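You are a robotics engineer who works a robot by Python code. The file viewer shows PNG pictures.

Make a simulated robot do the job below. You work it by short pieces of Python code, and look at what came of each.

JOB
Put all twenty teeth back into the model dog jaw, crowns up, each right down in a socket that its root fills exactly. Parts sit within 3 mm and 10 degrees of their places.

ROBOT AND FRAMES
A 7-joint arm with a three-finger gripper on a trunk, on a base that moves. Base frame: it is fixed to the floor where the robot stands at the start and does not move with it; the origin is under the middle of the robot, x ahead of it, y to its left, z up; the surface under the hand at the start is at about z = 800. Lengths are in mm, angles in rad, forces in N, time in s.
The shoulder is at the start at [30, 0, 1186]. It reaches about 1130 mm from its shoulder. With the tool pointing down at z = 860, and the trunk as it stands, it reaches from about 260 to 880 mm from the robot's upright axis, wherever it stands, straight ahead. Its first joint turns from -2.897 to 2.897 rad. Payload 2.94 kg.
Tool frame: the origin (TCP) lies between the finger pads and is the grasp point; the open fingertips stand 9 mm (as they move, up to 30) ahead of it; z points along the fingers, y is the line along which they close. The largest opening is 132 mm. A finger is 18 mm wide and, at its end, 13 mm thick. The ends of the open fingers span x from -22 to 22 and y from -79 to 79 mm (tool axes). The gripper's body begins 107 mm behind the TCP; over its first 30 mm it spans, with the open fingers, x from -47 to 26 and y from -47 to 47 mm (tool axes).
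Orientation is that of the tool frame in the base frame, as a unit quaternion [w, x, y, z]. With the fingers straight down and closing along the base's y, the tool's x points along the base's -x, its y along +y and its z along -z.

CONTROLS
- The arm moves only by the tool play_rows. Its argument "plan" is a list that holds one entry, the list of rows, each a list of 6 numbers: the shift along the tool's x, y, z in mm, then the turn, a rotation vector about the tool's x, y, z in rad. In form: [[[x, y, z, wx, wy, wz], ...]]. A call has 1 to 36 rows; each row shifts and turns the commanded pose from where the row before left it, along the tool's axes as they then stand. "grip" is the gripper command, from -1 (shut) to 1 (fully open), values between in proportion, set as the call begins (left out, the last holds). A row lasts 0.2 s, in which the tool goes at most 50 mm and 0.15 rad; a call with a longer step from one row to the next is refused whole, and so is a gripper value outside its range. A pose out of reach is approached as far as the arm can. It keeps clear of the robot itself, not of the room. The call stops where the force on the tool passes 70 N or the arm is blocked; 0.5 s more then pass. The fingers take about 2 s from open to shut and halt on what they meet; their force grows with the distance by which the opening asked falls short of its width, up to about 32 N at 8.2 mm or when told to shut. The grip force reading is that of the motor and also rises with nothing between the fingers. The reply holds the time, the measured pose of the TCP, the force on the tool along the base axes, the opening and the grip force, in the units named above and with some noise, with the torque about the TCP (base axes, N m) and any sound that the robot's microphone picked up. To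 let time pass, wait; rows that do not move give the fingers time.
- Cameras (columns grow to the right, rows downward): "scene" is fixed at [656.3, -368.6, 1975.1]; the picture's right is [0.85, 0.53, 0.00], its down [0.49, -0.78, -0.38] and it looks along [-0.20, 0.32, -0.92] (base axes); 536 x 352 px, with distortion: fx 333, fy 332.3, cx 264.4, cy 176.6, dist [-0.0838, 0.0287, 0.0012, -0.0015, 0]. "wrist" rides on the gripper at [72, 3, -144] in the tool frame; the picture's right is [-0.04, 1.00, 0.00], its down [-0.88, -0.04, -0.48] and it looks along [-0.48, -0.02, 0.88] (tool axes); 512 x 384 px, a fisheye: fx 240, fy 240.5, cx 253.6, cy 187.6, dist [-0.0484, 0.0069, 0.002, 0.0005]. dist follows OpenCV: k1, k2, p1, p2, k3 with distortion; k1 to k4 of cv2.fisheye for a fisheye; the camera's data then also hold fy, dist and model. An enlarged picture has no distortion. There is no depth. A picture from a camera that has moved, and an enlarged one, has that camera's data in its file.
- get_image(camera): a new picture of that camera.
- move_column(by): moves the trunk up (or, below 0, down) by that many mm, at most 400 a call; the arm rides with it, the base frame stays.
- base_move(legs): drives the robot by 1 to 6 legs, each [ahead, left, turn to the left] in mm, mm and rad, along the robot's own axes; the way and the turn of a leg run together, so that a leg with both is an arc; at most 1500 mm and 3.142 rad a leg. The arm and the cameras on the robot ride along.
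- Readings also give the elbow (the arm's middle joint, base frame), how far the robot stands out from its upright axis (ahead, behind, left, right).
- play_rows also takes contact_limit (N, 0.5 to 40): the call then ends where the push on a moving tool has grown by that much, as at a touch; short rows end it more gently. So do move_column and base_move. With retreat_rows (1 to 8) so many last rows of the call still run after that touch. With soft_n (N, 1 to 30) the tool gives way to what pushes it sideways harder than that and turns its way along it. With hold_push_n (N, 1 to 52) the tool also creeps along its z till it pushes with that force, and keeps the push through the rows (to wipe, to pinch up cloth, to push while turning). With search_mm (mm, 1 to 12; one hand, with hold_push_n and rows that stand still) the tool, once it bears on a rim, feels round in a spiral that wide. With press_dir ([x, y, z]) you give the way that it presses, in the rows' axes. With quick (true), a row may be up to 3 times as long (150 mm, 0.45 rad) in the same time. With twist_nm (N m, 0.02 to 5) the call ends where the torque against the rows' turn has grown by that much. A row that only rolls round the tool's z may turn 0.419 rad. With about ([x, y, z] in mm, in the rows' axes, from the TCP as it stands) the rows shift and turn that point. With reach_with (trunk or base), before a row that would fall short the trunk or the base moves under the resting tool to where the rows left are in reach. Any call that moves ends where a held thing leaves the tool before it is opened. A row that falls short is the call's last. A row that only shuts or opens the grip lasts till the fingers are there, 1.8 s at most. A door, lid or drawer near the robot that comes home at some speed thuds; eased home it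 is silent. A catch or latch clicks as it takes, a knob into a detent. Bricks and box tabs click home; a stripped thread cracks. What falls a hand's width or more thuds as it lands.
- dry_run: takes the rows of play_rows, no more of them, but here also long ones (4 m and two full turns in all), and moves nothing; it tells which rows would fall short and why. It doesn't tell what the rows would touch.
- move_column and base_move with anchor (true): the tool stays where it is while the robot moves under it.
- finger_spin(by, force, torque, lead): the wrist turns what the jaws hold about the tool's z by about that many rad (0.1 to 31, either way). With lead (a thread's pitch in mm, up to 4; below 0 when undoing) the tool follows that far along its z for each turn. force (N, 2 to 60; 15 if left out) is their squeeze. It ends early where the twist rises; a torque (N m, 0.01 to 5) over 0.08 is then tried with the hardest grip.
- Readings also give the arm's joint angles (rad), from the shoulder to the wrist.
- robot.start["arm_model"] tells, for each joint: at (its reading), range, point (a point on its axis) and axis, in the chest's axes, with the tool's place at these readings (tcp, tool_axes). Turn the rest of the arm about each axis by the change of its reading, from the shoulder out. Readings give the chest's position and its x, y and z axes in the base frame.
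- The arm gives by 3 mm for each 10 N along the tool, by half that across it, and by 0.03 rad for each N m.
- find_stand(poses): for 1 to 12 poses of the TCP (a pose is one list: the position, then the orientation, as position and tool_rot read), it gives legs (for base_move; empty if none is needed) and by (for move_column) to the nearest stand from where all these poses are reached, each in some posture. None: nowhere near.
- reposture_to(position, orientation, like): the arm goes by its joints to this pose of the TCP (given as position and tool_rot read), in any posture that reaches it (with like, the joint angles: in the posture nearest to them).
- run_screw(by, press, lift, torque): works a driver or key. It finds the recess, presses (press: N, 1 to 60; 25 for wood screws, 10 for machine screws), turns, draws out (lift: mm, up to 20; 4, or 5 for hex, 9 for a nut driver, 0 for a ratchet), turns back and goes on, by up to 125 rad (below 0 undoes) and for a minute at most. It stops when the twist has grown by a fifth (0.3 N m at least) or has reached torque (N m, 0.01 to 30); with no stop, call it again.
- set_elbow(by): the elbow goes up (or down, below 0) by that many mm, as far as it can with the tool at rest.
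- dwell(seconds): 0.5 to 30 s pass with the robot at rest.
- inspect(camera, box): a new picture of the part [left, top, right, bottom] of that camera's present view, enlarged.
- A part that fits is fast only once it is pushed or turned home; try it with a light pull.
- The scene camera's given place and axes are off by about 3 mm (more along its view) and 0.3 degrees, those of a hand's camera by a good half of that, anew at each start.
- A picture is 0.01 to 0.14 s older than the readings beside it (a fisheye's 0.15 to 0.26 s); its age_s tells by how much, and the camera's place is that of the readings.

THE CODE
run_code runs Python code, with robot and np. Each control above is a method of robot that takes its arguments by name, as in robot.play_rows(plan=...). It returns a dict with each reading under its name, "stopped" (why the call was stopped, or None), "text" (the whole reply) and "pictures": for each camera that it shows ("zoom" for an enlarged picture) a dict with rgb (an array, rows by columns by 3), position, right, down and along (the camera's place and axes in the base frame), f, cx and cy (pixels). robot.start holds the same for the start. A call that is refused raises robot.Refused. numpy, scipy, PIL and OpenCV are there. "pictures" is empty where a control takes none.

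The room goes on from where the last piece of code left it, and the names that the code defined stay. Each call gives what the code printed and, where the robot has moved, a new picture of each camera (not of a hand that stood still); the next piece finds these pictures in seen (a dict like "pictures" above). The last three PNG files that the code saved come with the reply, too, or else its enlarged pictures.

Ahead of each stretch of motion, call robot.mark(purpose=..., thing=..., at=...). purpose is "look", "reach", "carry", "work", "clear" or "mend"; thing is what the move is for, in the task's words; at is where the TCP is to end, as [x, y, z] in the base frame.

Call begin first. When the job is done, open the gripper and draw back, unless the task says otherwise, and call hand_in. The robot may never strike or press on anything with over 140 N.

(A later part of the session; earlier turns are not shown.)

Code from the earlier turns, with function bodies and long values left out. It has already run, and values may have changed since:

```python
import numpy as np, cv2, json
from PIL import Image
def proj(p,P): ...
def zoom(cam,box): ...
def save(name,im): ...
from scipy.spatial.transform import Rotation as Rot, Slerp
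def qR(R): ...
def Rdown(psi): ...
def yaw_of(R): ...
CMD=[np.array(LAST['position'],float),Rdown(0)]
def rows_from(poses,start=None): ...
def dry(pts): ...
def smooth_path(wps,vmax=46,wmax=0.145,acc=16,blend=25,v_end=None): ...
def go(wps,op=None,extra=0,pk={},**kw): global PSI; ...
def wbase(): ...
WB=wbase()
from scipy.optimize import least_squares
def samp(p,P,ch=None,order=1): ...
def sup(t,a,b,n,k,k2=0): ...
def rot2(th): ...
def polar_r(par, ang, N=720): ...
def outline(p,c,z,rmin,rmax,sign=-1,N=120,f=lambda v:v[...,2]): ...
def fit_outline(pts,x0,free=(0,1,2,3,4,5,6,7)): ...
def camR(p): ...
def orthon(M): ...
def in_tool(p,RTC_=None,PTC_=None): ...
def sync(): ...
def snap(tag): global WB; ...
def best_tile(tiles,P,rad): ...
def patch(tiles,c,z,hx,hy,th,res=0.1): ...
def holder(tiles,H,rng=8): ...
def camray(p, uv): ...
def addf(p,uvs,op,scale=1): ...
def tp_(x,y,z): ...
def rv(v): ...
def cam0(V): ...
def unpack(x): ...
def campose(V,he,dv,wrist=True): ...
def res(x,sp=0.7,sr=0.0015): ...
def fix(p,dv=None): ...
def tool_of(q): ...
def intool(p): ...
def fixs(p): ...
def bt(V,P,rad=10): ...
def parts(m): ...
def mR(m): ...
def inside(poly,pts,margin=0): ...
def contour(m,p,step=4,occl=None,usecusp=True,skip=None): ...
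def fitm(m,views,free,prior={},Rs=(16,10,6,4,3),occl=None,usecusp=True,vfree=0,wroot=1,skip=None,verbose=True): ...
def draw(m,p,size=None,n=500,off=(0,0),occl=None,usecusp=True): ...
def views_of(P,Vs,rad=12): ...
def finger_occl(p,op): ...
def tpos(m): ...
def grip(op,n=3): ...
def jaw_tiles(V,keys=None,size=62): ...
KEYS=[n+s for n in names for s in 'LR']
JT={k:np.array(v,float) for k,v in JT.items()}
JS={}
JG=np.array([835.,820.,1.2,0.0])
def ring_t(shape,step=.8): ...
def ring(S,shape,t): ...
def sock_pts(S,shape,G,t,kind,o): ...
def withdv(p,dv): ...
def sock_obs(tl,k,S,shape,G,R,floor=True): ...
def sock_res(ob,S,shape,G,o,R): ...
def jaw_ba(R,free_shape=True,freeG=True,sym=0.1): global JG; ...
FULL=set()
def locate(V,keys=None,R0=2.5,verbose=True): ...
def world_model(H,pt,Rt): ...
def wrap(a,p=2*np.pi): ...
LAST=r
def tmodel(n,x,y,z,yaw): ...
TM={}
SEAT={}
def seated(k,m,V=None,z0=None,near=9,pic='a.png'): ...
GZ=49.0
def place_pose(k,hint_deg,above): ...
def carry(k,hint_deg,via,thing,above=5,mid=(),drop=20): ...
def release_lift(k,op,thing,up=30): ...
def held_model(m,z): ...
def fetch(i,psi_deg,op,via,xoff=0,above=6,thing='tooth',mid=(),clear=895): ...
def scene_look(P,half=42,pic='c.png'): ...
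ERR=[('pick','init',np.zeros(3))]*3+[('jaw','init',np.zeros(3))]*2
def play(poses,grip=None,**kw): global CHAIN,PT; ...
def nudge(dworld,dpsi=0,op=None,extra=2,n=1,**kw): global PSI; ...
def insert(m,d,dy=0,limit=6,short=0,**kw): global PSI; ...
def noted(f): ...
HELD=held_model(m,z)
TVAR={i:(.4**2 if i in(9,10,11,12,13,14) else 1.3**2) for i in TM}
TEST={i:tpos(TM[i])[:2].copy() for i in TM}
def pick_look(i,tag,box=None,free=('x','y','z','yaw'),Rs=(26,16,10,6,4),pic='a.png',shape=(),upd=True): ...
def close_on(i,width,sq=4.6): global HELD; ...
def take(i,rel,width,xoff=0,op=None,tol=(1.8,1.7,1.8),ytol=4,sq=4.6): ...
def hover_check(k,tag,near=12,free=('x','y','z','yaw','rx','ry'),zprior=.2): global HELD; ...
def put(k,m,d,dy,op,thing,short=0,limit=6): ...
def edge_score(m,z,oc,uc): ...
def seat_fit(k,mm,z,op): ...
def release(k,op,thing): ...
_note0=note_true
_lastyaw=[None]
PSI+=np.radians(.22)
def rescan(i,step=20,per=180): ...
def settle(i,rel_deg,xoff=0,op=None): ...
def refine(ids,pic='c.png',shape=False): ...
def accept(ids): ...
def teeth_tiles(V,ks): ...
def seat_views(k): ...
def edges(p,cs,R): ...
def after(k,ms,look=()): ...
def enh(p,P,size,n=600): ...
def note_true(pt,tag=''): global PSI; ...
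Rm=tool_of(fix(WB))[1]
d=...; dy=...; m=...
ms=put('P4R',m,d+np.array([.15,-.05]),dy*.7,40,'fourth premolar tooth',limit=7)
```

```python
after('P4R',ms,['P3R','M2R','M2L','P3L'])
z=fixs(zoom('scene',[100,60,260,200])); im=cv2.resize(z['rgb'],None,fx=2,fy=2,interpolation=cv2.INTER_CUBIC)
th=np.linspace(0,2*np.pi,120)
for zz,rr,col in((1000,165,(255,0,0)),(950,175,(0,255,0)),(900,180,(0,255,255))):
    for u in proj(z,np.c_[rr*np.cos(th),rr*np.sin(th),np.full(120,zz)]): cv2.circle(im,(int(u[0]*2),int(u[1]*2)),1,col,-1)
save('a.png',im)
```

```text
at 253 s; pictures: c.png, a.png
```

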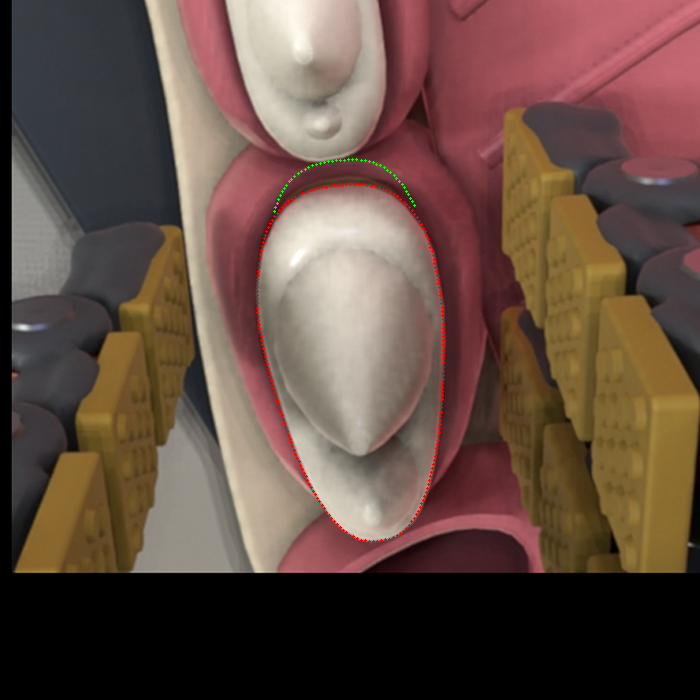

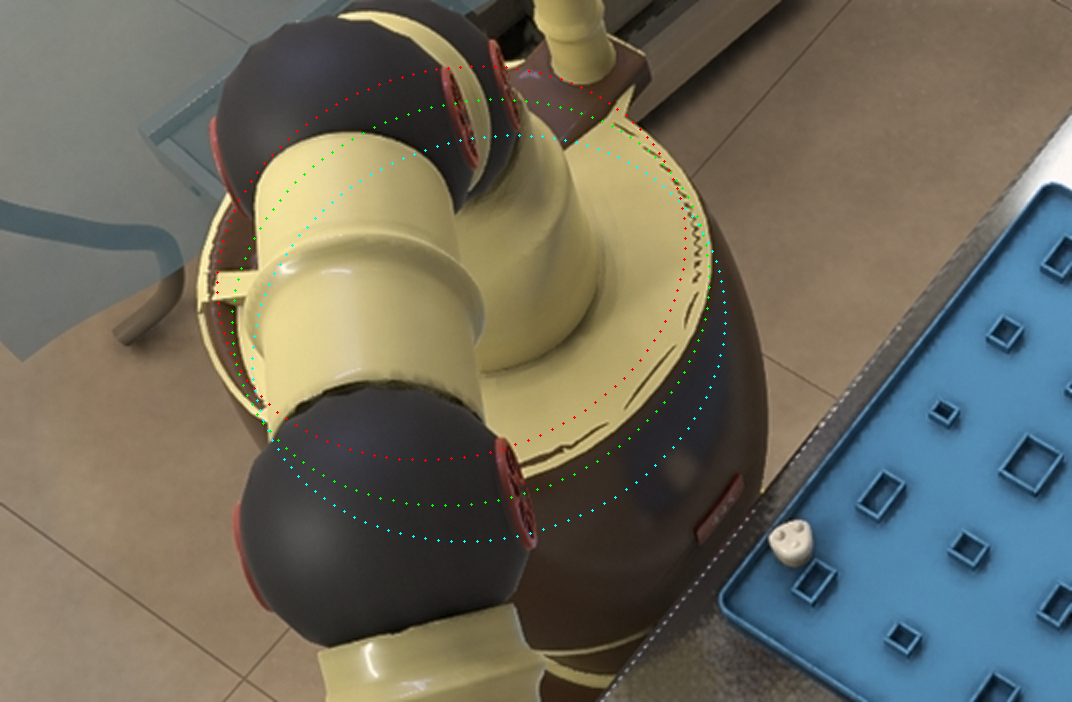

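```python
_go0=go
def go(wps,op=None,extra=0,pk={},**kw):
    P=smooth_path([list(CMD[0])+[PSI]]+[list(w) for w in wps],**pk)
    rows=rows_from([(p[:3],Rdown(p[3])) for p in P])
    if len(rows)<=36:
        tx=robot.dry_run(plan=[rows])['text']
        if 'every row is in reach' not in tx: raise RuntimeError(tx)
    return _go0(wps,op=op,extra=extra,pk=pk,**kw)
TM[9].update(x=272.2,y=-1.0,yaw=np.radians(-32.2)); TEST[9]=tpos(TM[9])[:2].copy(); TVAR[9]=.6**2
BIGBOX=[208,108,308,208]
r=fetch(9,-34,49,925,xoff=-4,thing='first molar tooth',clear=903)
m,pt,Rt=pick_look(9,'pre9')
```

```text
{'t': 258.1, 'stopped': None, 'position': [271.2, 1.1, 857.7], 'wrist_force': [-1.2, 0.0, -0.6], 'opening': 48.6, 'grasp_force': 0.1} yaw -34.08 tilt [-0.08  0.14] q7 0.581 []
cam in tool [  72.18    3.03 -142.82]
{'x': 272.64, 'y': -0.91, 'z': 802.24, 'yaw': -31.83} err 0.86 n 214
   dev [ 1.1  -0.13  0.07] bias [ 1.92 -0.91 -1.32]
tcp [2.7061e+02 6.6000e-01 8.5727e+02] tooth in tool [-2.52 -0.34 55.02] rel yaw 2.09
at 258 s; pictures: scene, wrist, a.png
```

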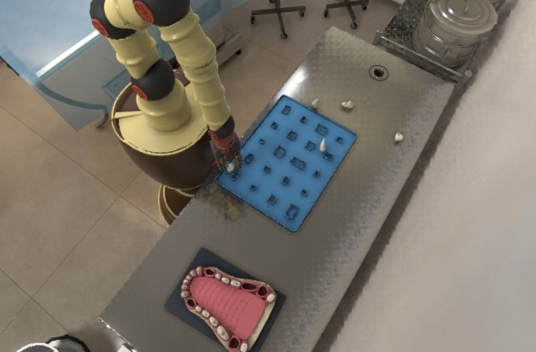

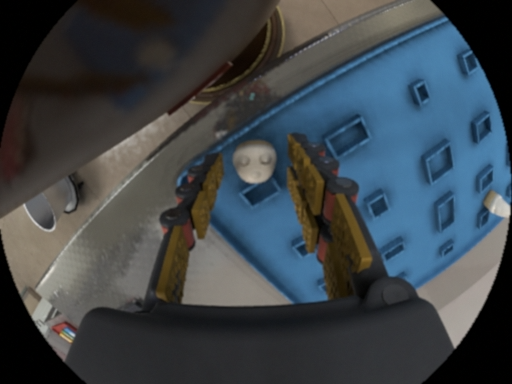

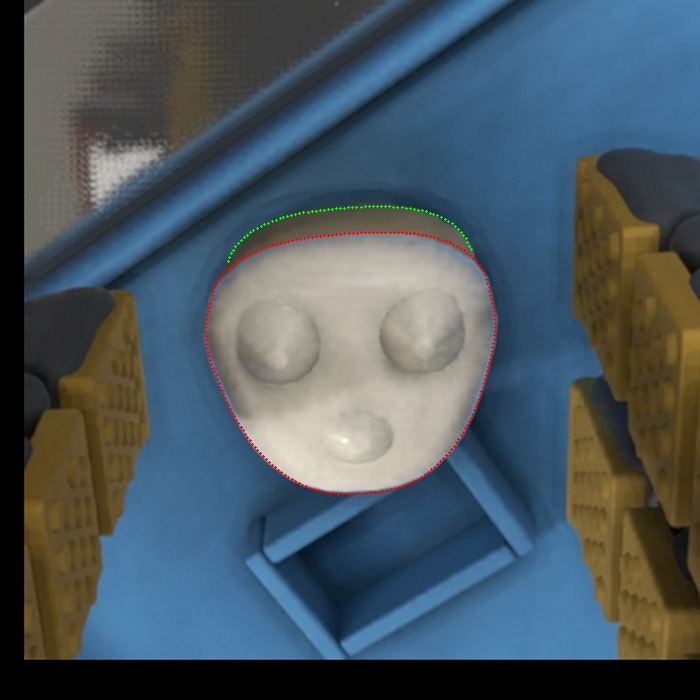

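```python
m=take(9,0,32.8,xoff=-4,op=42,tol=(2,1.6,1.8))
if m is not None and np.abs(np.degrees(HELD['R'][:2,2])).max()<3:
    r=carry('M1R',6,930,'first molar tooth',above=6,drop=18)
    V,m,d,dy=hover_check('M1R','hovM1R')
```

```text
settle [-1.6   0.49 -6.03] 2.09
{'t': 259.0, 'stopped': None, 'position': [268.9, 3.2, 850.4], 'wrist_force': [-0.4, -0.2, -1.0], 'opening': 41.6, 'grasp_force': 0.0} yaw -32.27 tilt [-0.25 -0.05] q7 0.571 []
cam in tool [  71.21    1.85 -142.87]
{'x': 271.71, 'y': 0.26, 'z': 802.21, 'yaw': -31.95} err 0.80 n 221
   dev [ 0.61  0.01 -0.95] bias [ 2.05 -0.91 -1.53]
tcp [269.26   1.22 850.05] tooth in tool [-3.52  0.15 47.83] rel yaw 0.27
{'t': 260.2, 'stopped': None, 'position': [268.8, 3.1, 850.9], 'wrist_force': [-0.4, -0.6, 0.2], 'opening': 33.7, 'grasp_force': 15.2} yaw -31.80 tilt [-0.14 -0.08] q7 0.572 []
cam in tool [  70.57    2.14 -144.01]
{'x': 273.78, 'y': -0.86, 'z': 802.19, 'yaw': -34.6, 'rx': 0.29, 'ry': 0.46} err 0.76 n 191
   dev [ 0.42  0.16 -0.39] bias [ 2.14 -0.88 -1.61]
in hand [-5.27  0.64 48.33] rel yaw -2.87 axis [-0.4 -0.2]
to [ 619.2 -494.6  890.1] 9.4
{'t': 265.2, 'stopped': None, 'position': [618.5, -492.8, 888.5], 'wrist_force': [-0.1, 1.2, -0.9], 'opening': 33.7, 'grasp_force': 15.2} yaw 9.06 tilt [-0.01  0.11] q7 -0.857 []
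cam in tool [  72.11    3.89 -145.2 ]
3 tiles
located [ 1.   -1.35 -0.77] [ 0.   -0.   -0.03] med 0.075 inl 201 / 268 ['P4L', 'M1L', 'M1R']
{'x': 624.27, 'y': -493.15, 'z': 840.76, 'yaw': 6.24, 'rx': 0.13, 'ry': 1.08} err 0.91 n 191
tcp [ 619.33 -494.57  889.18] in hand [-5.14  0.63 48.42] change [ 0.13 -0.01  0.09] to go [ 0.02 -0.  ] dyaw 0.31 above rim 4.99
   dev [ 0.73 -0.14 -1.07] bias [ 1.74 -0.59 -1.63]
at 265 s; pictures: scene, wrist, b.png, a.png
```

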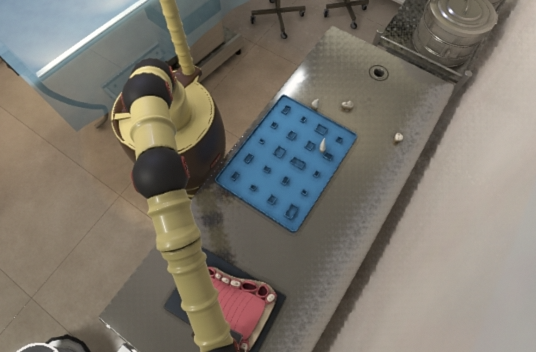

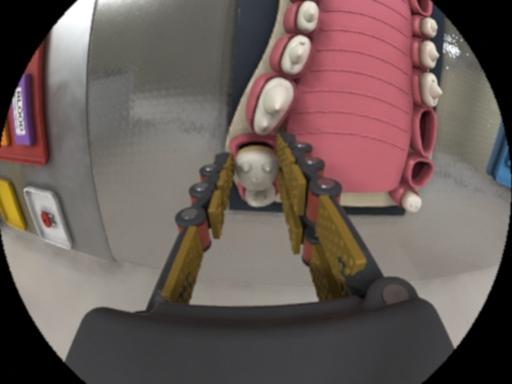

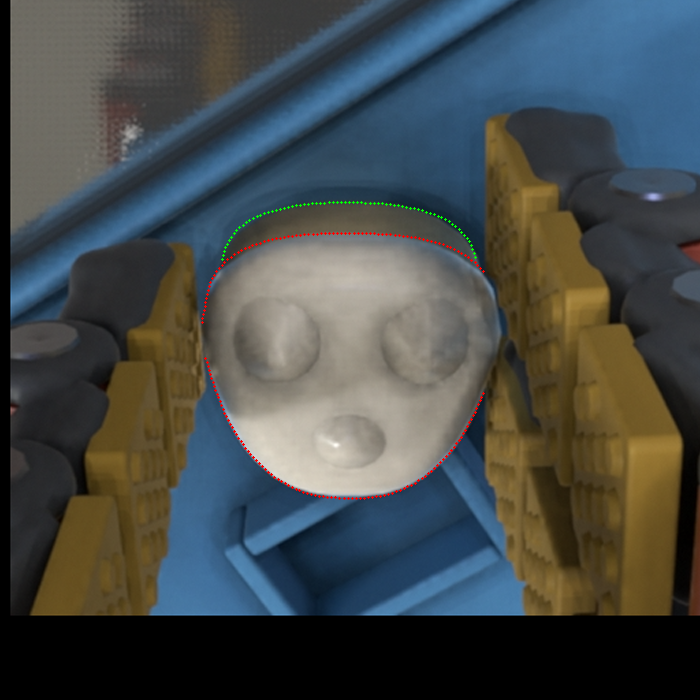

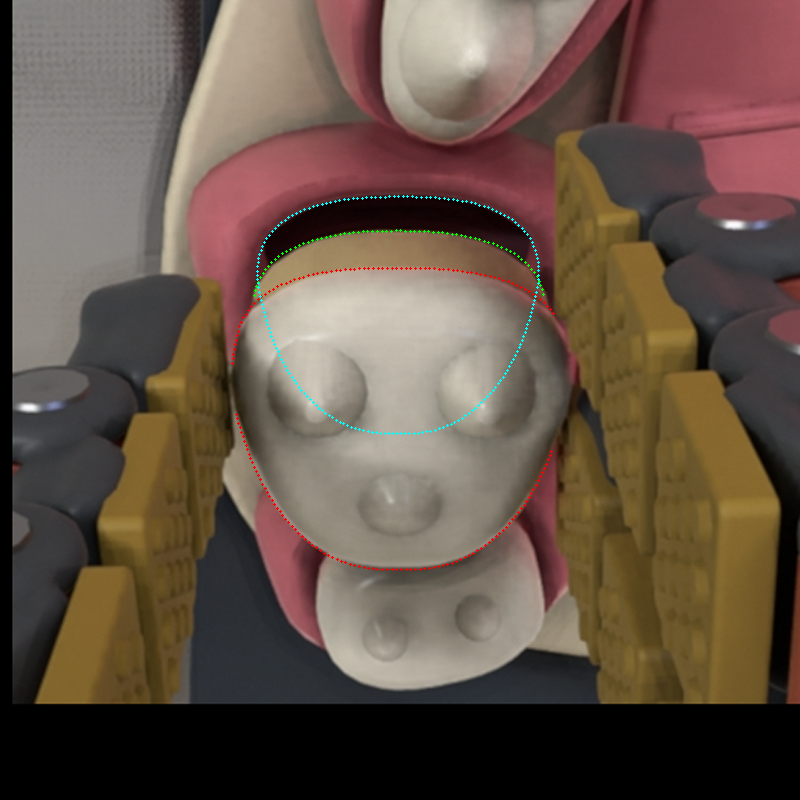

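```python
ms=put('M1R',m,d,dy*.7,43,'first molar tooth',limit=7)
if after('M1R',ms,['P4R','M2R','P3R','M2L']):
    TM[4].update({k:TM[11][k] for k in('a','b','k','n','ht','ca','cb','cx','tx')}); TM[4]['y']-=.8; TEST[4]=tpos(TM[4])[:2].copy()
    BIGBOX=[203,95,313,205]
    r=fetch(4,28,40,926,xoff=-7,thing='fourth premolar tooth',clear=900)
    m,pt,Rt=pick_look(4,'pre4')
```

```text
{'t': 267.6, 'stopped': None, 'position': [618.3, -494.4, 868.9], 'wrist_force': [1.8, -0.1, 0.4], 'opening': 33.7, 'grasp_force': 14.9} yaw 9.64 tilt [0.11 0.01] q7 -0.871 []
aim z 868.5 mean force [1.79, 0.91, 0.08]
cam in tool [  70.76    3.32 -143.94]
1 tiles
located [-0.5 -0.4 -0.3] [-0. -0.  0.] med 0.044 inl 190 / 215 ['P4L', 'M1L']
{'x': 623.93, 'y': -493.04, 'z': 820.24} err 0.48 n 193
tcp [ 618.92 -494.77  868.77] bottom z 820.24 off [-0.36  0.11] slip [-0.05  0.06  0.12]
   dev [-0.09 -0.22 -0.2 ] bias [ 1.72 -0.63 -1.66]
{'t': 268.6, 'stopped': None, 'position': [617.0, -494.8, 870.5], 'wrist_force': [-0.7, -0.7, -0.5], 'opening': 42.7, 'grasp_force': 0.0} yaw 9.64 tilt [-0.01  0.11] q7 -0.871 []
cam in tool [  72.11    3.2  -141.51]
1 tiles
located [0.45 0.58 0.85] [ 0.01 -0.01  0.01] med 0.058 inl 173 / 214 ['P4L', 'M1L']
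{'x': 624.29, 'y': -493.16, 'z': 819.96, 'yaw': 6.56} err 0.67 n 220
   dev [-1.41 -0.5   0.1 ] bias [ 1.48 -0.71 -1.65]
{'t': 275.4, 'stopped': None, 'position': [529.3, 501.3, 852.1], 'wrist_force': [0.0, 0.9, 0.7], 'opening': 39.6, 'grasp_force': 0.1} yaw 27.77 tilt [-0.03 -0.36] q7 0.307 []
cam in tool [  73.33    2.33 -143.27]
{'x': 520.7, 'y': 493.87, 'z': 798.24, 'yaw': 207.44} err 0.65 n 190
   dev [ 0.86  0.67 -1.14] bias [ 2.18 -0.76 -1.88]
tcp [529.04 500.84 851.87] tooth in tool [10.16 -1.5  53.68] rel yaw 179.59
at 275 s; pictures: scene, wrist, c.png, a.png
```

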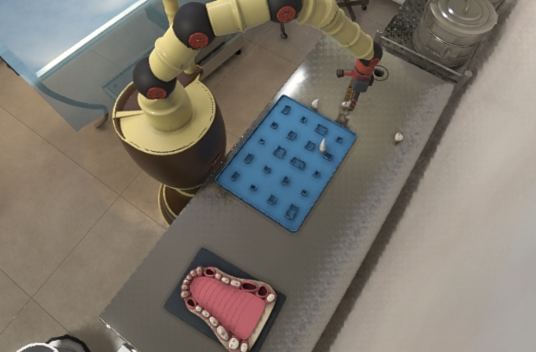

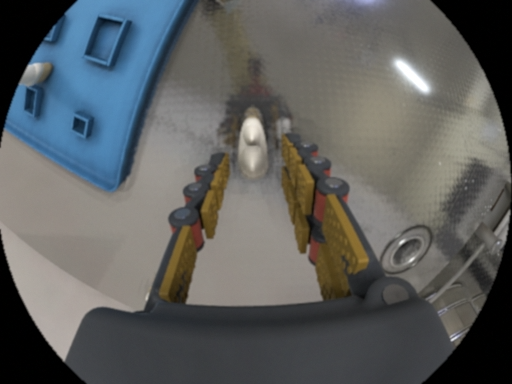

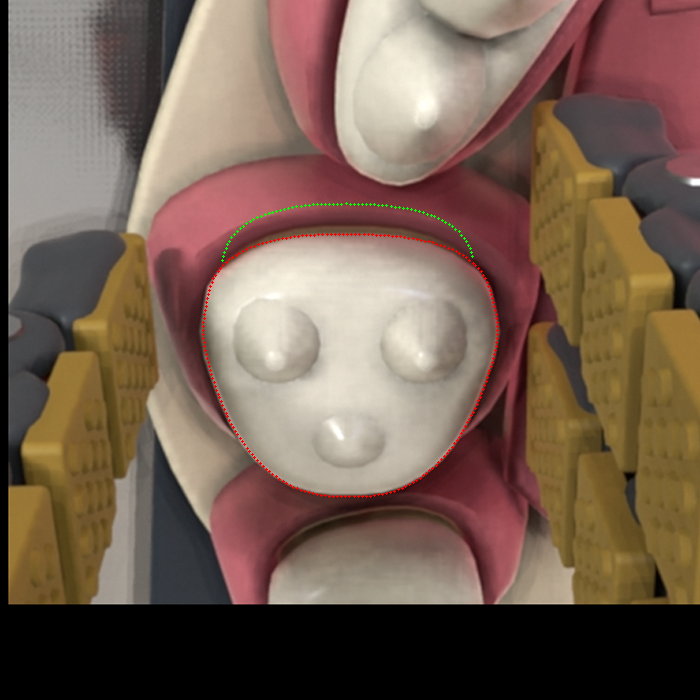

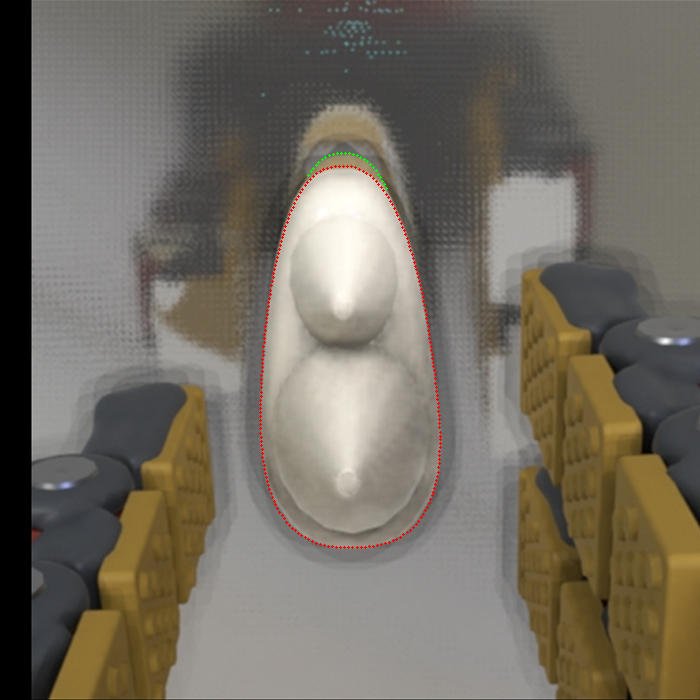

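```python
m=take(4,0,23.5,xoff=-7,op=33,tol=(2.5,1.6,1.8))
if m is not None and np.abs(np.degrees(HELD['R'][:2,2])).max()<3:
    r=carry('P4L',-157,940,'fourth premolar tooth',above=6,drop=18)
    V,m,d,dy=hover_check('P4L','hovP4L')
```

```text
settle [-2.13 -3.18 -4.63] -0.41
{'t': 276.2, 'stopped': None, 'position': [525.3, 498.3, 847.2], 'wrist_force': [-0.9, 0.1, 0.4], 'opening': 32.5, 'grasp_force': 0.0} yaw 27.77 tilt [ 0.39 -0.14] q7 0.311 []
cam in tool [  71.21    2.63 -141.86]
{'x': 520.32, 'y': 497.18, 'z': 798.13, 'yaw': 207.92} err 0.84 n 196
   dev [-0.37 -0.82 -1.28] bias [ 2.12 -0.9  -2.1 ]
tcp [526.09 496.41 846.26] tooth in tool [ 5.46  2.15 48.1 ] rel yaw -179.96
NOT CLOSED [-1.54  2.15 -0.88] 0.04422179409898102
at 276 s; pictures: scene, wrist, a.png
```

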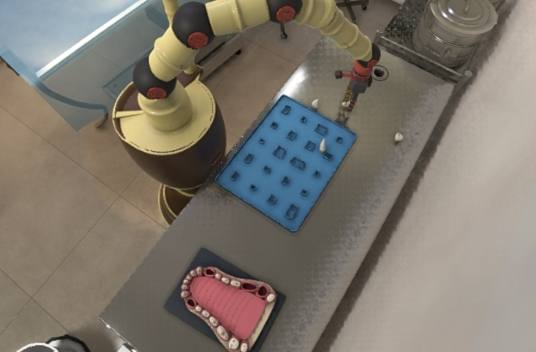

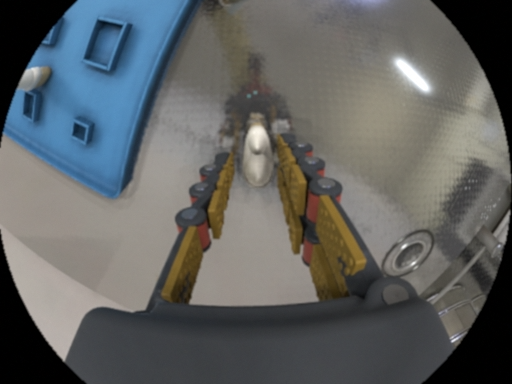

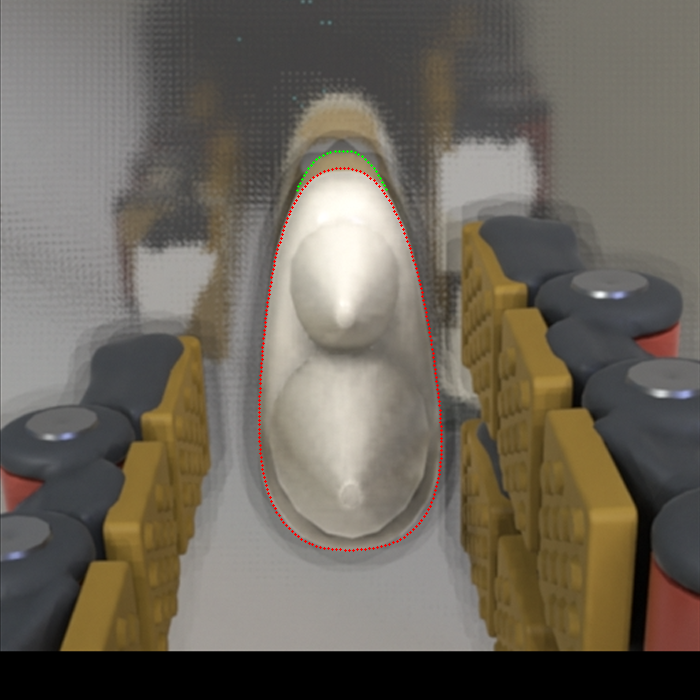

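```python
m=take(4,0,23.5,xoff=-7,tol=(2.8,1.8,1.8))
if m is not None and np.abs(np.degrees(HELD['R'][:2,2])).max()<3:
    r=carry('P4L',-157,940,'fourth premolar tooth',above=6,drop=18)
    V,m,d,dy=hover_check('P4L','hovP4L')
```

```text
settle [0.62 2.53 0.87] 0.04
{'t': 276.9, 'stopped': None, 'position': [527.5, 500.7, 847.0], 'wrist_force': [-0.3, 0.4, -0.2], 'opening': 32.5, 'grasp_force': 0.1} yaw 27.77 tilt [ 0.42 -0.25] q7 0.312 []
cam in tool [  73.05    3.07 -141.85]
{'x': 520.76, 'y': 497.8, 'z': 798.17, 'yaw': 211.18} err 1.10 n 197
   dev [ 0.08 -0.52 -1.43] bias [ 2.13 -0.98 -2.32]
tcp [526.98 498.7  846.05] tooth in tool [ 6.94  1.08 47.85] rel yaw -176.62
{'t': 278.3, 'stopped': None, 'position': [527.9, 500.7, 847.5], 'wrist_force': [0.2, -0.8, 0.6], 'opening': 24.8, 'grasp_force': 17.9} yaw 27.77 tilt [-0.05  0.22] q7 0.3 []
cam in tool [  73.02    3.92 -143.06]
{'x': 520.32, 'y': 496.06, 'z': 798.19, 'yaw': 206.73, 'rx': 0.24, 'ry': -0.38} err 0.79 n 183
   dev [ 0.18 -0.1  -0.77] bias [ 2.16 -0.99 -2.43]
in hand [ 7.45  0.36 48.41] rel yaw 178.88 axis [0.4 0.1]
to [ 562.7 -326.9  890.2] -156.0
{'t': 285.2, 'stopped': None, 'position': [558.3, -324.5, 889.7], 'wrist_force': [0.4, -0.9, 0.1], 'opening': 24.8, 'grasp_force': 18.1} yaw -156.35 tilt [-0.22 -0.05] q7 2.175 []
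cam in tool [  73.61    2.78 -143.59]
4 tiles
located [-0.49 -2.34  0.14] [-0.01  0.    0.02] med 0.072 inl 113 / 161 ['CL', 'P4L', 'M1L']
{'x': 565.87, 'y': -322.47, 'z': 841.35, 'yaw': 22.81, 'rx': -0.12, 'ry': 0.65} err 0.92 n 178
tcp [ 558.96 -325.17  889.67] in hand [ 7.56  0.38 48.29] change [ 0.11  0.02 -0.12] to go [ 3.82 -1.7 ] dyaw 0.07 above rim 5.59
   dev [-2.71  1.24 -1.15] bias [ 1.16 -0.57 -2.13]
at 285 s; pictures: scene, wrist, b.png, a.png
```

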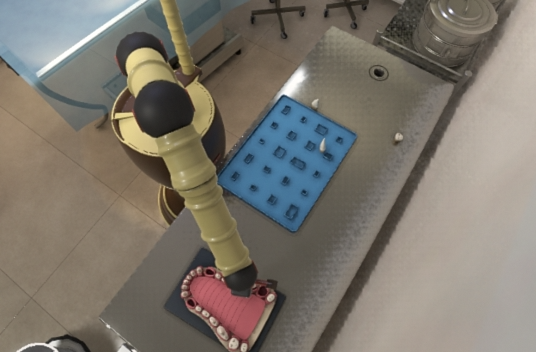

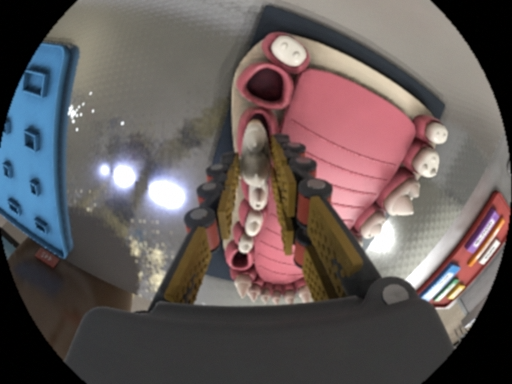

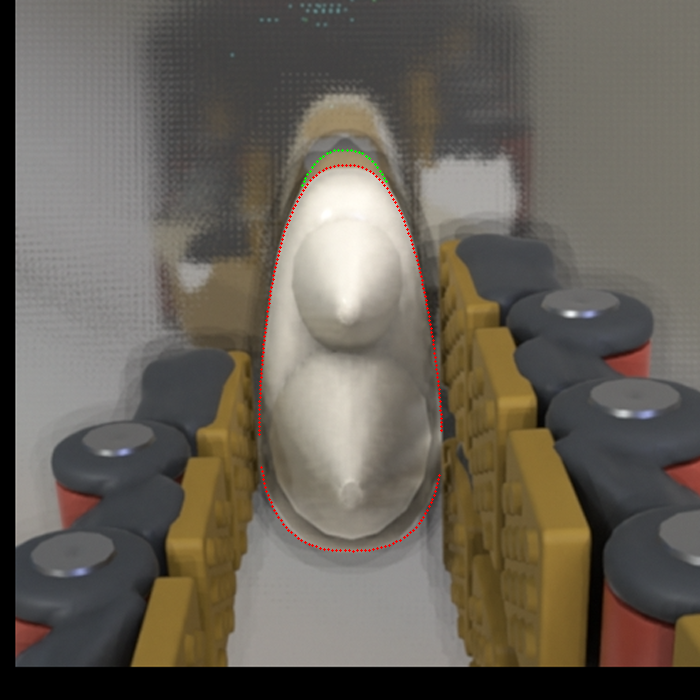

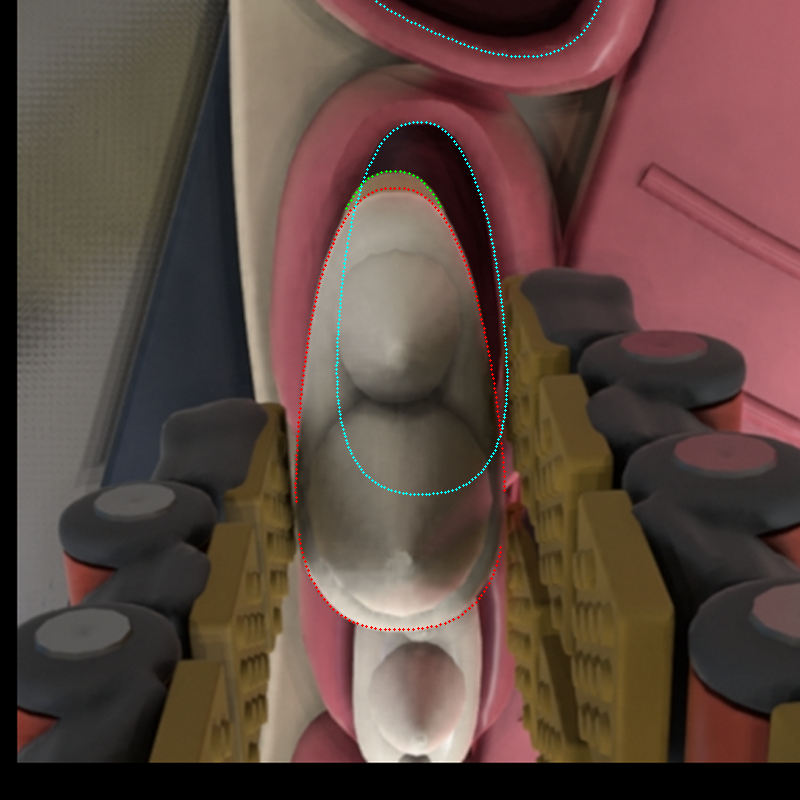

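```python
r=nudge(np.r_[d,JG[0]+3-m['z']],dy*.7,n=2)
V,m,d,dy=hover_check('P4L','hovP4Lb')
if np.linalg.norm(d)<2.2:
    save('b.png',np.array(Image.open('a.png')))
    ms=put('P4L',m,d,dy*.7,42,'fourth premolar tooth',limit=7)
```

```text
{'t': 286.3, 'stopped': None, 'position': [562.7, -325.3, 886.9], 'wrist_force': [0.9, 0.7, -0.7], 'opening': 24.8, 'grasp_force': 18.2} yaw -156.35 tilt [-0.22 -0.05] q7 2.176 []
cam in tool [  71.49    4.37 -143.48]
4 tiles
located [-1.06 -0.18 -0.11] [-0.  0. -0.] med 0.070 inl 111 / 159 ['CL', 'P4L', 'M1L']
{'x': 567.82, 'y': -323.14, 'z': 838.44, 'yaw': 22.33, 'rx': 0.17, 'ry': 1.29} err 0.97 n 174
tcp [ 561.1  -326.03  886.69] in hand [ 7.57  0.23 48.21] change [ 0.02 -0.15 -0.09] to go [ 1.87 -1.03] dyaw 0.55 above rim 2.68
   dev [-2.51  1.21 -0.79] bias [ 0.77 -0.38 -2.26]
{'t': 288.4, 'stopped': None, 'position': [562.9, -326.7, 867.5], 'wrist_force': [-2.0, 0.6, 2.2], 'opening': 24.8, 'grasp_force': 18.3} yaw -155.76 tilt [0.04 0.36] q7 2.155 []
aim z 868.3 mean force [-1.1, 0.1, 2.43]
cam in tool [  72.21    2.56 -144.48]
3 tiles
located [ 0.12 -1.86 -0.28] [-0.   -0.   -0.01] med 0.062 inl 98 / 137 ['M1L', 'CL']
{'x': 569.67, 'y': -323.92, 'z': 819.95} err 0.60 n 179
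tcp [ 562.61 -327.24  868.04] bottom z 819.95 off [-0.02  0.25] slip [ 0.08 -0.06 -0.09]
   dev [-1.29  0.32 -0.58] bias [ 0.58 -0.33 -2.34]
{'t': 289.6, 'stopped': None, 'position': [563.3, -326.3, 866.9], 'wrist_force': [-1.3, -0.3, 0.5], 'opening': 41.6, 'grasp_force': 0.0} yaw -155.51 tilt [0.22 0.05] q7 2.161 []
cam in tool [  71.88    4.47 -144.02]
3 tiles
located [-0.51 -0.46  0.56] [-0.01  0.    0.01] med 0.066 inl 110 / 157 ['M1L', 'CL', 'CR']
{'x': 569.71, 'y': -324.22, 'z': 820.19, 'yaw': 23.06} err 1.06 n 196
   dev [-0.81  0.3  -0.78] bias [ 0.47 -0.29 -2.45]
at 290 s; pictures: scene, wrist, b.png, a.png
```

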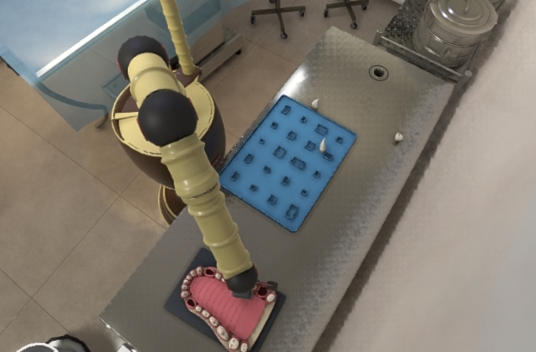

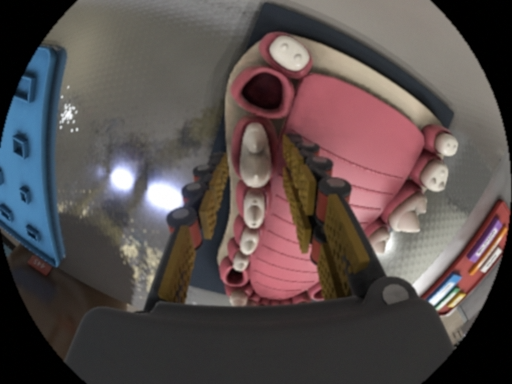

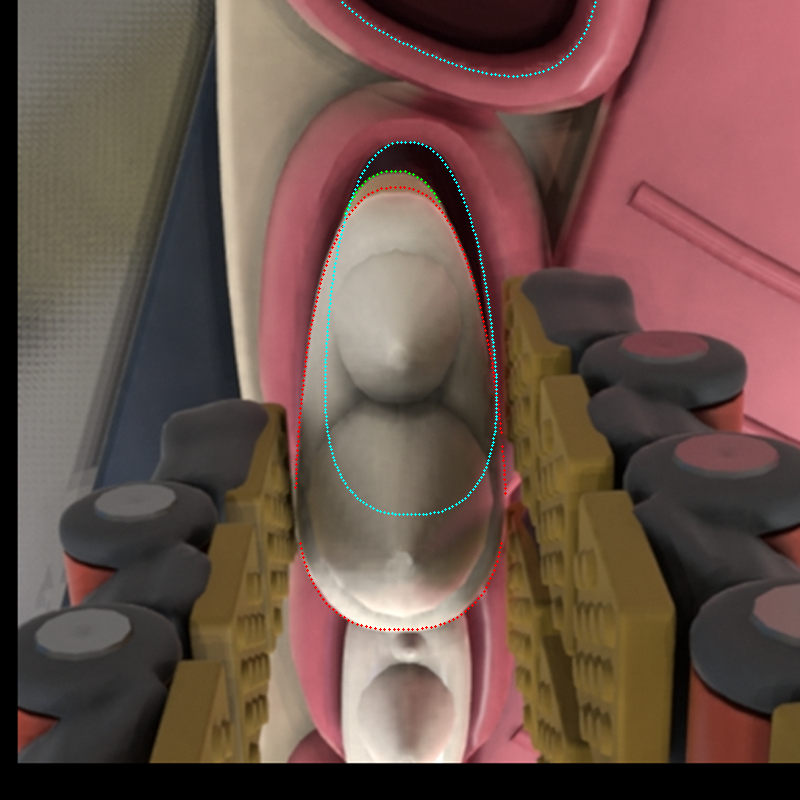

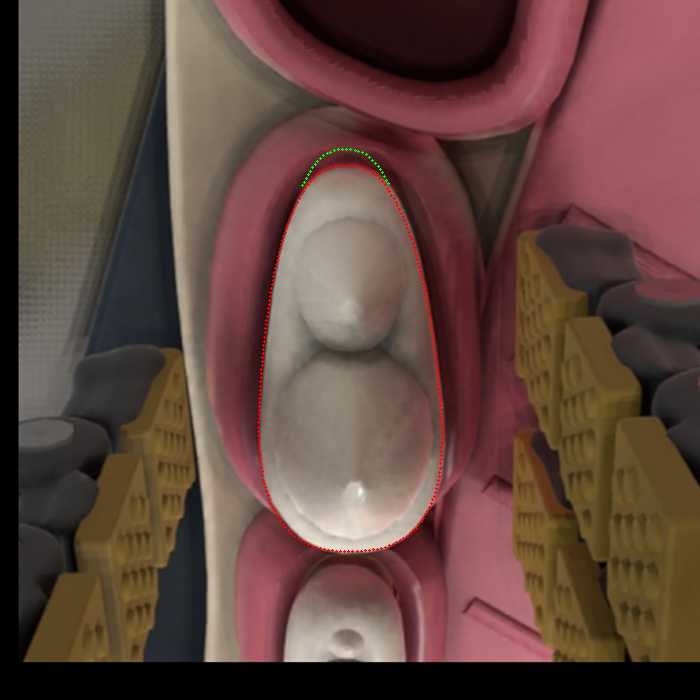

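```python
after('P4L',ms,['M2L','M2R','M1R','P4R','P3L','P2L'])
p=CMD[0].copy()
robot.mark(purpose='clear',thing='fourth premolar tooth',at=[p[0],p[1],918.])
r=go([[p[0],p[1],918,PSI]],op=49)
robot.mark(purpose='reach',thing='first molar tooth',at=[762,467,847])
r=robot.base_move(legs=[[0,150,0]]); LAST=r; print(r['text'])
WB=wbase(); pc,Rm=tool_of(fix(WB)); print(pc,np.degrees(yaw_of(Rm)),np.degrees(PSI))
```

```text
{'t': 290.9, 'stopped': None, 'position': [563.5, -326.2, 917.1], 'wrist_force': [0.1, 0.4, 0.6], 'opening': 48.8, 'grasp_force': 0.1} yaw -155.51 tilt [0.22 0.05] q7 2.161 []
t: 292.7
position: [562.8, -169.9, 917.1]
tool_rot: [0.0, 0.977, 0.213, 0.002]
wrist_force: [0.5, -0.5, 0.9]
ft_torque: [0.0, -0.01, 0.0]
opening: 48.8
grasp_force: 0.0
joint angles: [0.552, 0.459, 0.562, 1.389, 0.003, 0.724, 2.161]
elbow: [293.9, -9.1, 1471.6]
trunk travel left (down, up): [-250.0, 290.0]
robot x, y, heading: [-0.4, 153.4, -0.001]
stands out: [655.0, 270.0, 272.0, 388.0]
chest position: [5.0, 153.5, 1186.7]
chest axes: [[1.0, 0.0017, -0.0047], [-0.0017, 1.0, 0.0009], [0.0047, -0.0009, 1.0]]
[ 564.57910284 -170.39811945  918.83303365] -155.44646857837915 -155.61305461598653
at 293 s; pictures: scene, wrist, c.png
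```

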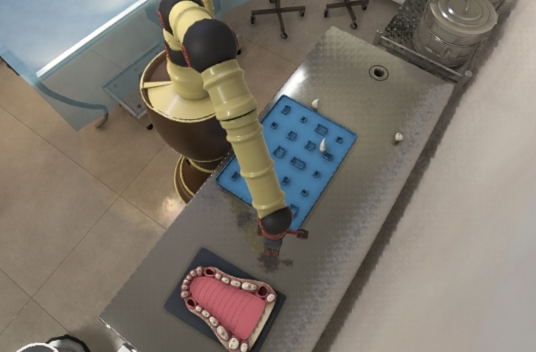

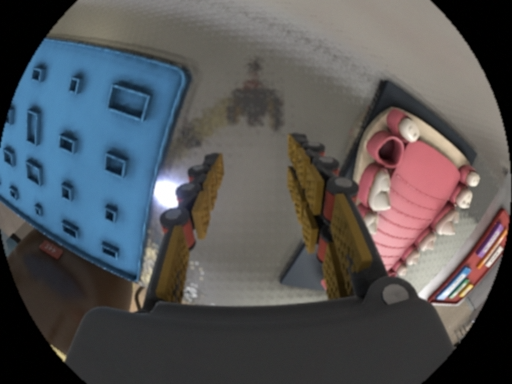

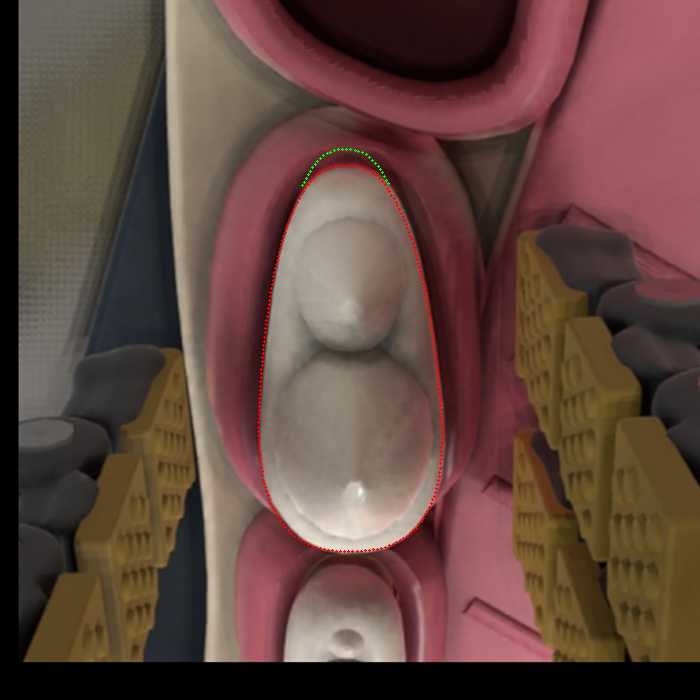

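```python
PT=(pc+np.array(r['position']))/2; CMD[0]=PT.copy(); CHAIN=PT.copy(); ERR[:]=[('pick','reset',np.zeros(3)),('jaw','reset',np.zeros(3))]
PSI+=.6*wrap(yaw_of(Rm)-PSI); CMD[1]=Rdown(PSI)
TM[19].update({k:TM[9][k] for k in('a','b','k','n','h3','st')}); TEST[19]=tpos(TM[19])[:2].copy()
BIGBOX=[208,108,308,208]
m=TM[19]; psi=np.radians(14.2); c=tpos(m)+mR(m)@np.array([-4.5,0,0]); tg=c+[0,0,GZ+8]
robot.mark(purpose='reach',thing='first molar tooth',at=(c+[0,0,GZ]).tolist())
r=go([[tg[0],tg[1],912,psi],list(tg)+[psi]],op=50,extra=2,pk=dict(blend=[38],acc=14))
m,pt,Rt=pick_look(19,'pre19')
```

```text
{'t': 298.9, 'stopped': None, 'position': [760.5, 465.7, 852.1], 'wrist_force': [-0.5, -0.4, 0.3], 'opening': 49.5, 'grasp_force': 0.1} yaw 14.25 tilt [ 0.26 -0.2 ] q7 0.157 []
cam in tool [  71.13    3.73 -143.37]
{'x': 764.51, 'y': 468.07, 'z': 798.34, 'yaw': 15.06} err 0.92 n 216
   dev [-0.41 -0.96 -1.84] bias [-0.35 -0.84 -1.6 ]
tcp [761.18 465.65 851.86] tooth in tool [-4.13  1.83 53.51] rel yaw 0.72
at 299 s; pictures: scene, wrist, a.png
```

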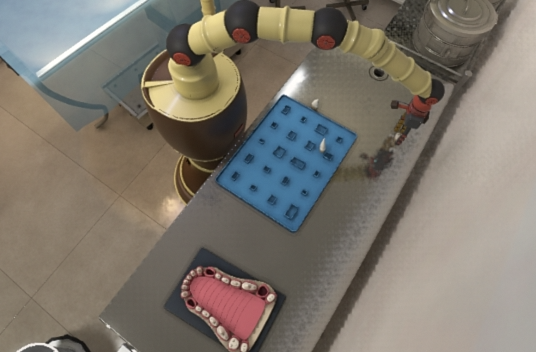

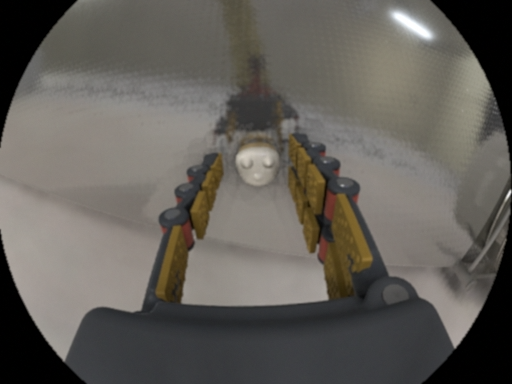

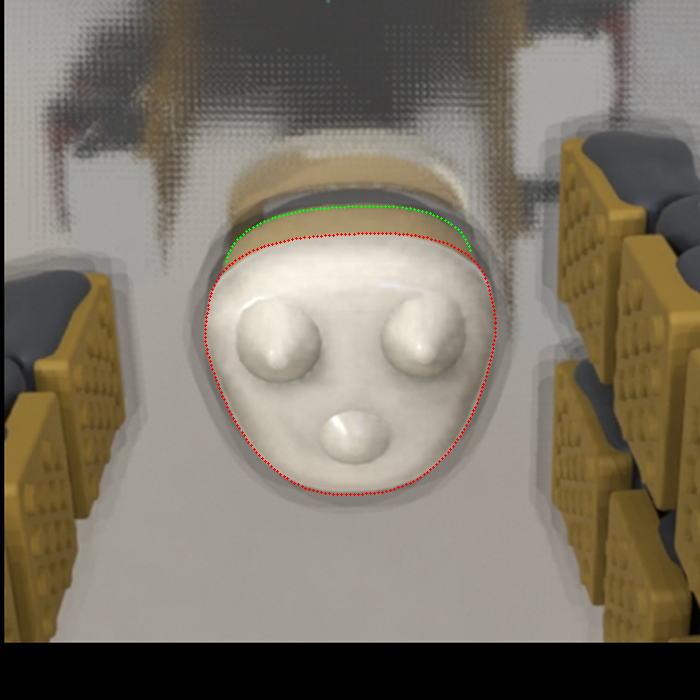

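```python
ZS=820.8
def seat_model(k):
    m=dict(SEAT[k],x=JS[k][0],y=JS[k][1],z=ZS,rx=0,ry=0); per=2*np.pi if abs(JT[k[:-1]][3])>.1 else np.pi
    m['yaw']=JS[k][2]; return m
def locate(V,keys=None,R0=3.2,verbose=True,nteeth=8):
    keys=[k for k in (keys or KEYS) if k not in FULL]
    tl0=[fix(t) for t in V['tiles']]; o0,R0_=tl0[0]['position'],camR(tl0[0]); pc,Rt=tool_of(tl0[0])
    pm=(np.array(V['r']['position'])-pc)*.5; dv=np.r_[pm,0,0,0]
    # seated teeth as landmarks
    cand=[]
    for k in SEAT:
        if k==V.get('skip'): continue
        P=np.r_[JS[k][:2],843]; uv=proj(fix(V['base']),P); q=Rt.T@(P-pc)
        if 25<uv[0]<487 and 22<uv[1]<280 and np.hypot(uv[0]-254,uv[1]-188)<225 and not(uv[1]>125 and abs(uv[0]-258)<45+.75*(uv[1]-125)): cand.append((np.linalg.norm(P-o0),k))
    cand=[k for _,k in sorted(cand)]; cand=cand if len(cand)<=nteeth else cand[:nteeth//2]+cand[nteeth//2:][::max(1,(len(cand)-nteeth//2)//(nteeth//2))][:nteeth//2]
    teeth_tiles(V,cand); TO=[]
    for k in cand:
        if k not in V.get('tt',{}): continue
        z=fix(V['tt'][k],dv); m0=seat_model(k); oc=finger_occl(z,V['r']['opening'])
        try: m=fitm(m0,[z],['x','y'],occl=[oc],Rs=(22,12,6,3),wroot=0,usecusp=False,verbose=False)
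        except Exception: continue
        if edge_score(m,z,oc,False)>1.0:
            d=np.r_[m['x'],m['y'],843]-z['position']; TO.append((k,d@camR(z)))
    def tres(d):
        o=o0+d[:3]; R=rv(d[3:])@R0_; out=[]
        for k,c in TO:
            w=R@c; out+=list((o+w*(843-o[2])/w[2])[:2]-JS[k][:2])
        return np.array(out)
    sc_=np.array([1,1,1,.001,.001,.001]); obs=[]
    for it,R in enumerate((None,R0 if not TO else 1.6,1.0,.6,.5)):
        tl=[withdv(t,dv) for t in tl0]
        obs=[] if R is None else [ob for ob in(sock_obs(tl,k,JS[k],JT[k[:-1]],JG,R) for k in keys) if ob is not None]
        cs=max(.05,(R or 1)/8)
        def res(y,raw=False):
            d=y*sc_; e=np.concatenate([np.zeros(0)]+[sock_res(ob,JS[ob['k']],JT[ob['k'][:-1]],JG,o0+d[:3],rv(d[3:])@R0_) for ob in obs]); t=tres(d)
            if raw: return e,t
            return np.r_[np.sign(e)*np.sqrt(np.log1p((e/cs)**2))*cs/.35,np.sign(t)*np.sqrt(np.log1p((t/.5)**2))*.5/.3,(y[:3]-pm)/.8,y[3:]/.5]
        s=least_squares(res,dv/sc_); dv=s.x*sc_
    e,t=res(s.x,True); V['dv']=dv
    if verbose: print('located',dv[:3].round(2),np.degrees(dv[3:]).round(2),'sockets',[ob['k'] for ob in obs],'med %.3f'%(np.median(np.abs(e)) if len(e) else -1),'teeth',{k:t[2*i:2*i+2].round(1).tolist() for i,(k,_) in enumerate(TO)})
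    return dv
m=take(19,0,33.0,xoff=-4.5,op=43,tol=(2,1.8,1.8))
if m is not None and np.abs(np.degrees(HELD['R'][:2,2])).max()<3:
    r=carry('M1L',-1,918,'first molar tooth',above=6,drop=18)
    V,m,d,dy=hover_check('M1L','hovM1L')
```

```text
settle [-0.65  1.35 -4.52] 0.72
{'t': 299.8, 'stopped': None, 'position': [762.6, 466.9, 848.8], 'wrist_force': [0.0, 0.0, -0.4], 'opening': 42.9, 'grasp_force': 0.0} yaw 14.82 tilt [0. 0.] q7 0.141 []
cam in tool [  71.95    0.93 -143.4 ]
{'x': 766.95, 'y': 468.96, 'z': 798.42, 'yaw': 14.86} err 1.07 n 219
   dev [ 0.58 -1.57  0.23] bias [-0.07 -1.62 -1.49]
tcp [761.58 465.07 848.52] tooth in tool [-5.14  2.13 50.09] rel yaw 0.01
NOT CLOSED [-0.64  2.13  1.11] 0.012833227227075958
at 300 s; pictures: scene, wrist, a.png
```

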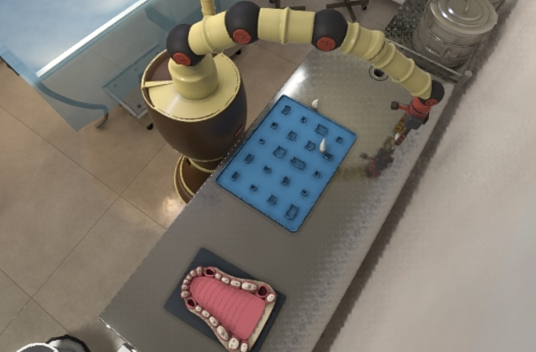

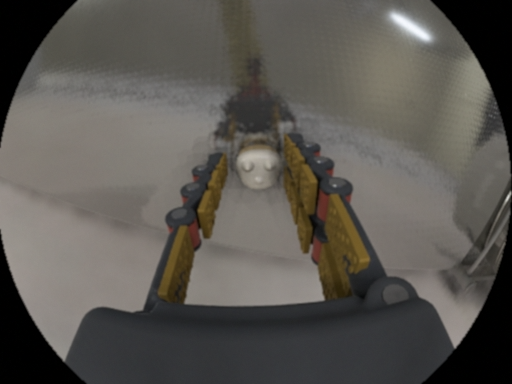

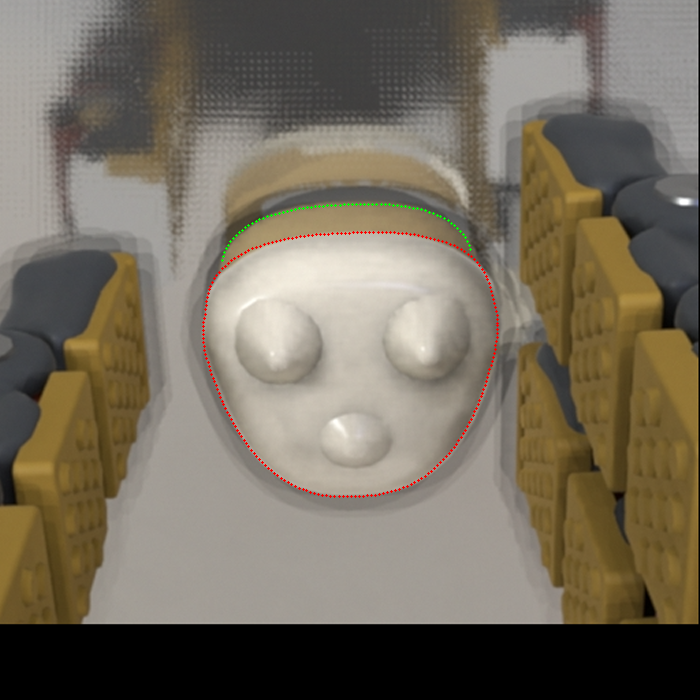

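```python
m=close_on(19,33.2)
if np.abs(np.degrees(HELD['R'][:2,2])).max()<3:
    r=carry('M1L',-1,918,'first molar tooth',above=6,drop=18)
    V,m,d,dy=hover_check('M1L','hovM1L')
```

```text
{'t': 301.5, 'stopped': None, 'position': [763.0, 466.6, 849.0], 'wrist_force': [-0.1, 0.4, 1.2], 'opening': 33.6, 'grasp_force': 15.3} yaw 14.82 tilt [0.31 0.27] q7 0.141 []
cam in tool [  72.86    2.7  -143.17]
{'x': 767.45, 'y': 467.1, 'z': 798.41, 'yaw': 10.37, 'rx': -0.17, 'ry': 0.82} err 0.79 n 192
   dev [ 0.61 -1.01  0.22] bias [ 0.15 -1.99 -1.41]
in hand [-5.68  0.13 50.2 ] rel yaw -4.49 axis [-1.1  0.2]
to [ 609.8 -314.   892. ] 3.6
{'t': 307.3, 'stopped': None, 'position': [612.3, -310.8, 893.4], 'wrist_force': [-0.9, 1.0, 0.8], 'opening': 33.6, 'grasp_force': 15.8} yaw 3.55 tilt [ 0.24 -0.22] q7 -0.738 []
cam in tool [  72.2     2.42 -143.29]
1 tiles
located [ 0.46 -0.97 -0.1 ] [-0.01 -0.    0.01] sockets ['M1L'] med 0.063 teeth {'P4L': [0.6, 0.1], 'P3L': [-0.0, 0.4], 'P3R': [-0.1, 0.1], 'P2R': [-0.1, -0.3], 'P4R': [0.1, -0.0], 'M1R': [-0.2, -0.1], 'M2R': [-0.1, 0.2]}
{'x': 617.75, 'y': -313.32, 'z': 842.45, 'yaw': -0.71, 'rx': -0.5, 'ry': 1.41} err 0.86 n 193
tcp [ 612.2  -313.56  892.66] in hand [-5.53  0.13 50.22] change [0.14 0.   0.02] to go [-2.3  -0.21] dyaw -0.22 above rim 6.68
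   dev [ 1.73 -0.5   0.16] bias [ 1.09 -1.49 -0.77]
at 307 s; pictures: scene, wrist, b.png, a.png
```

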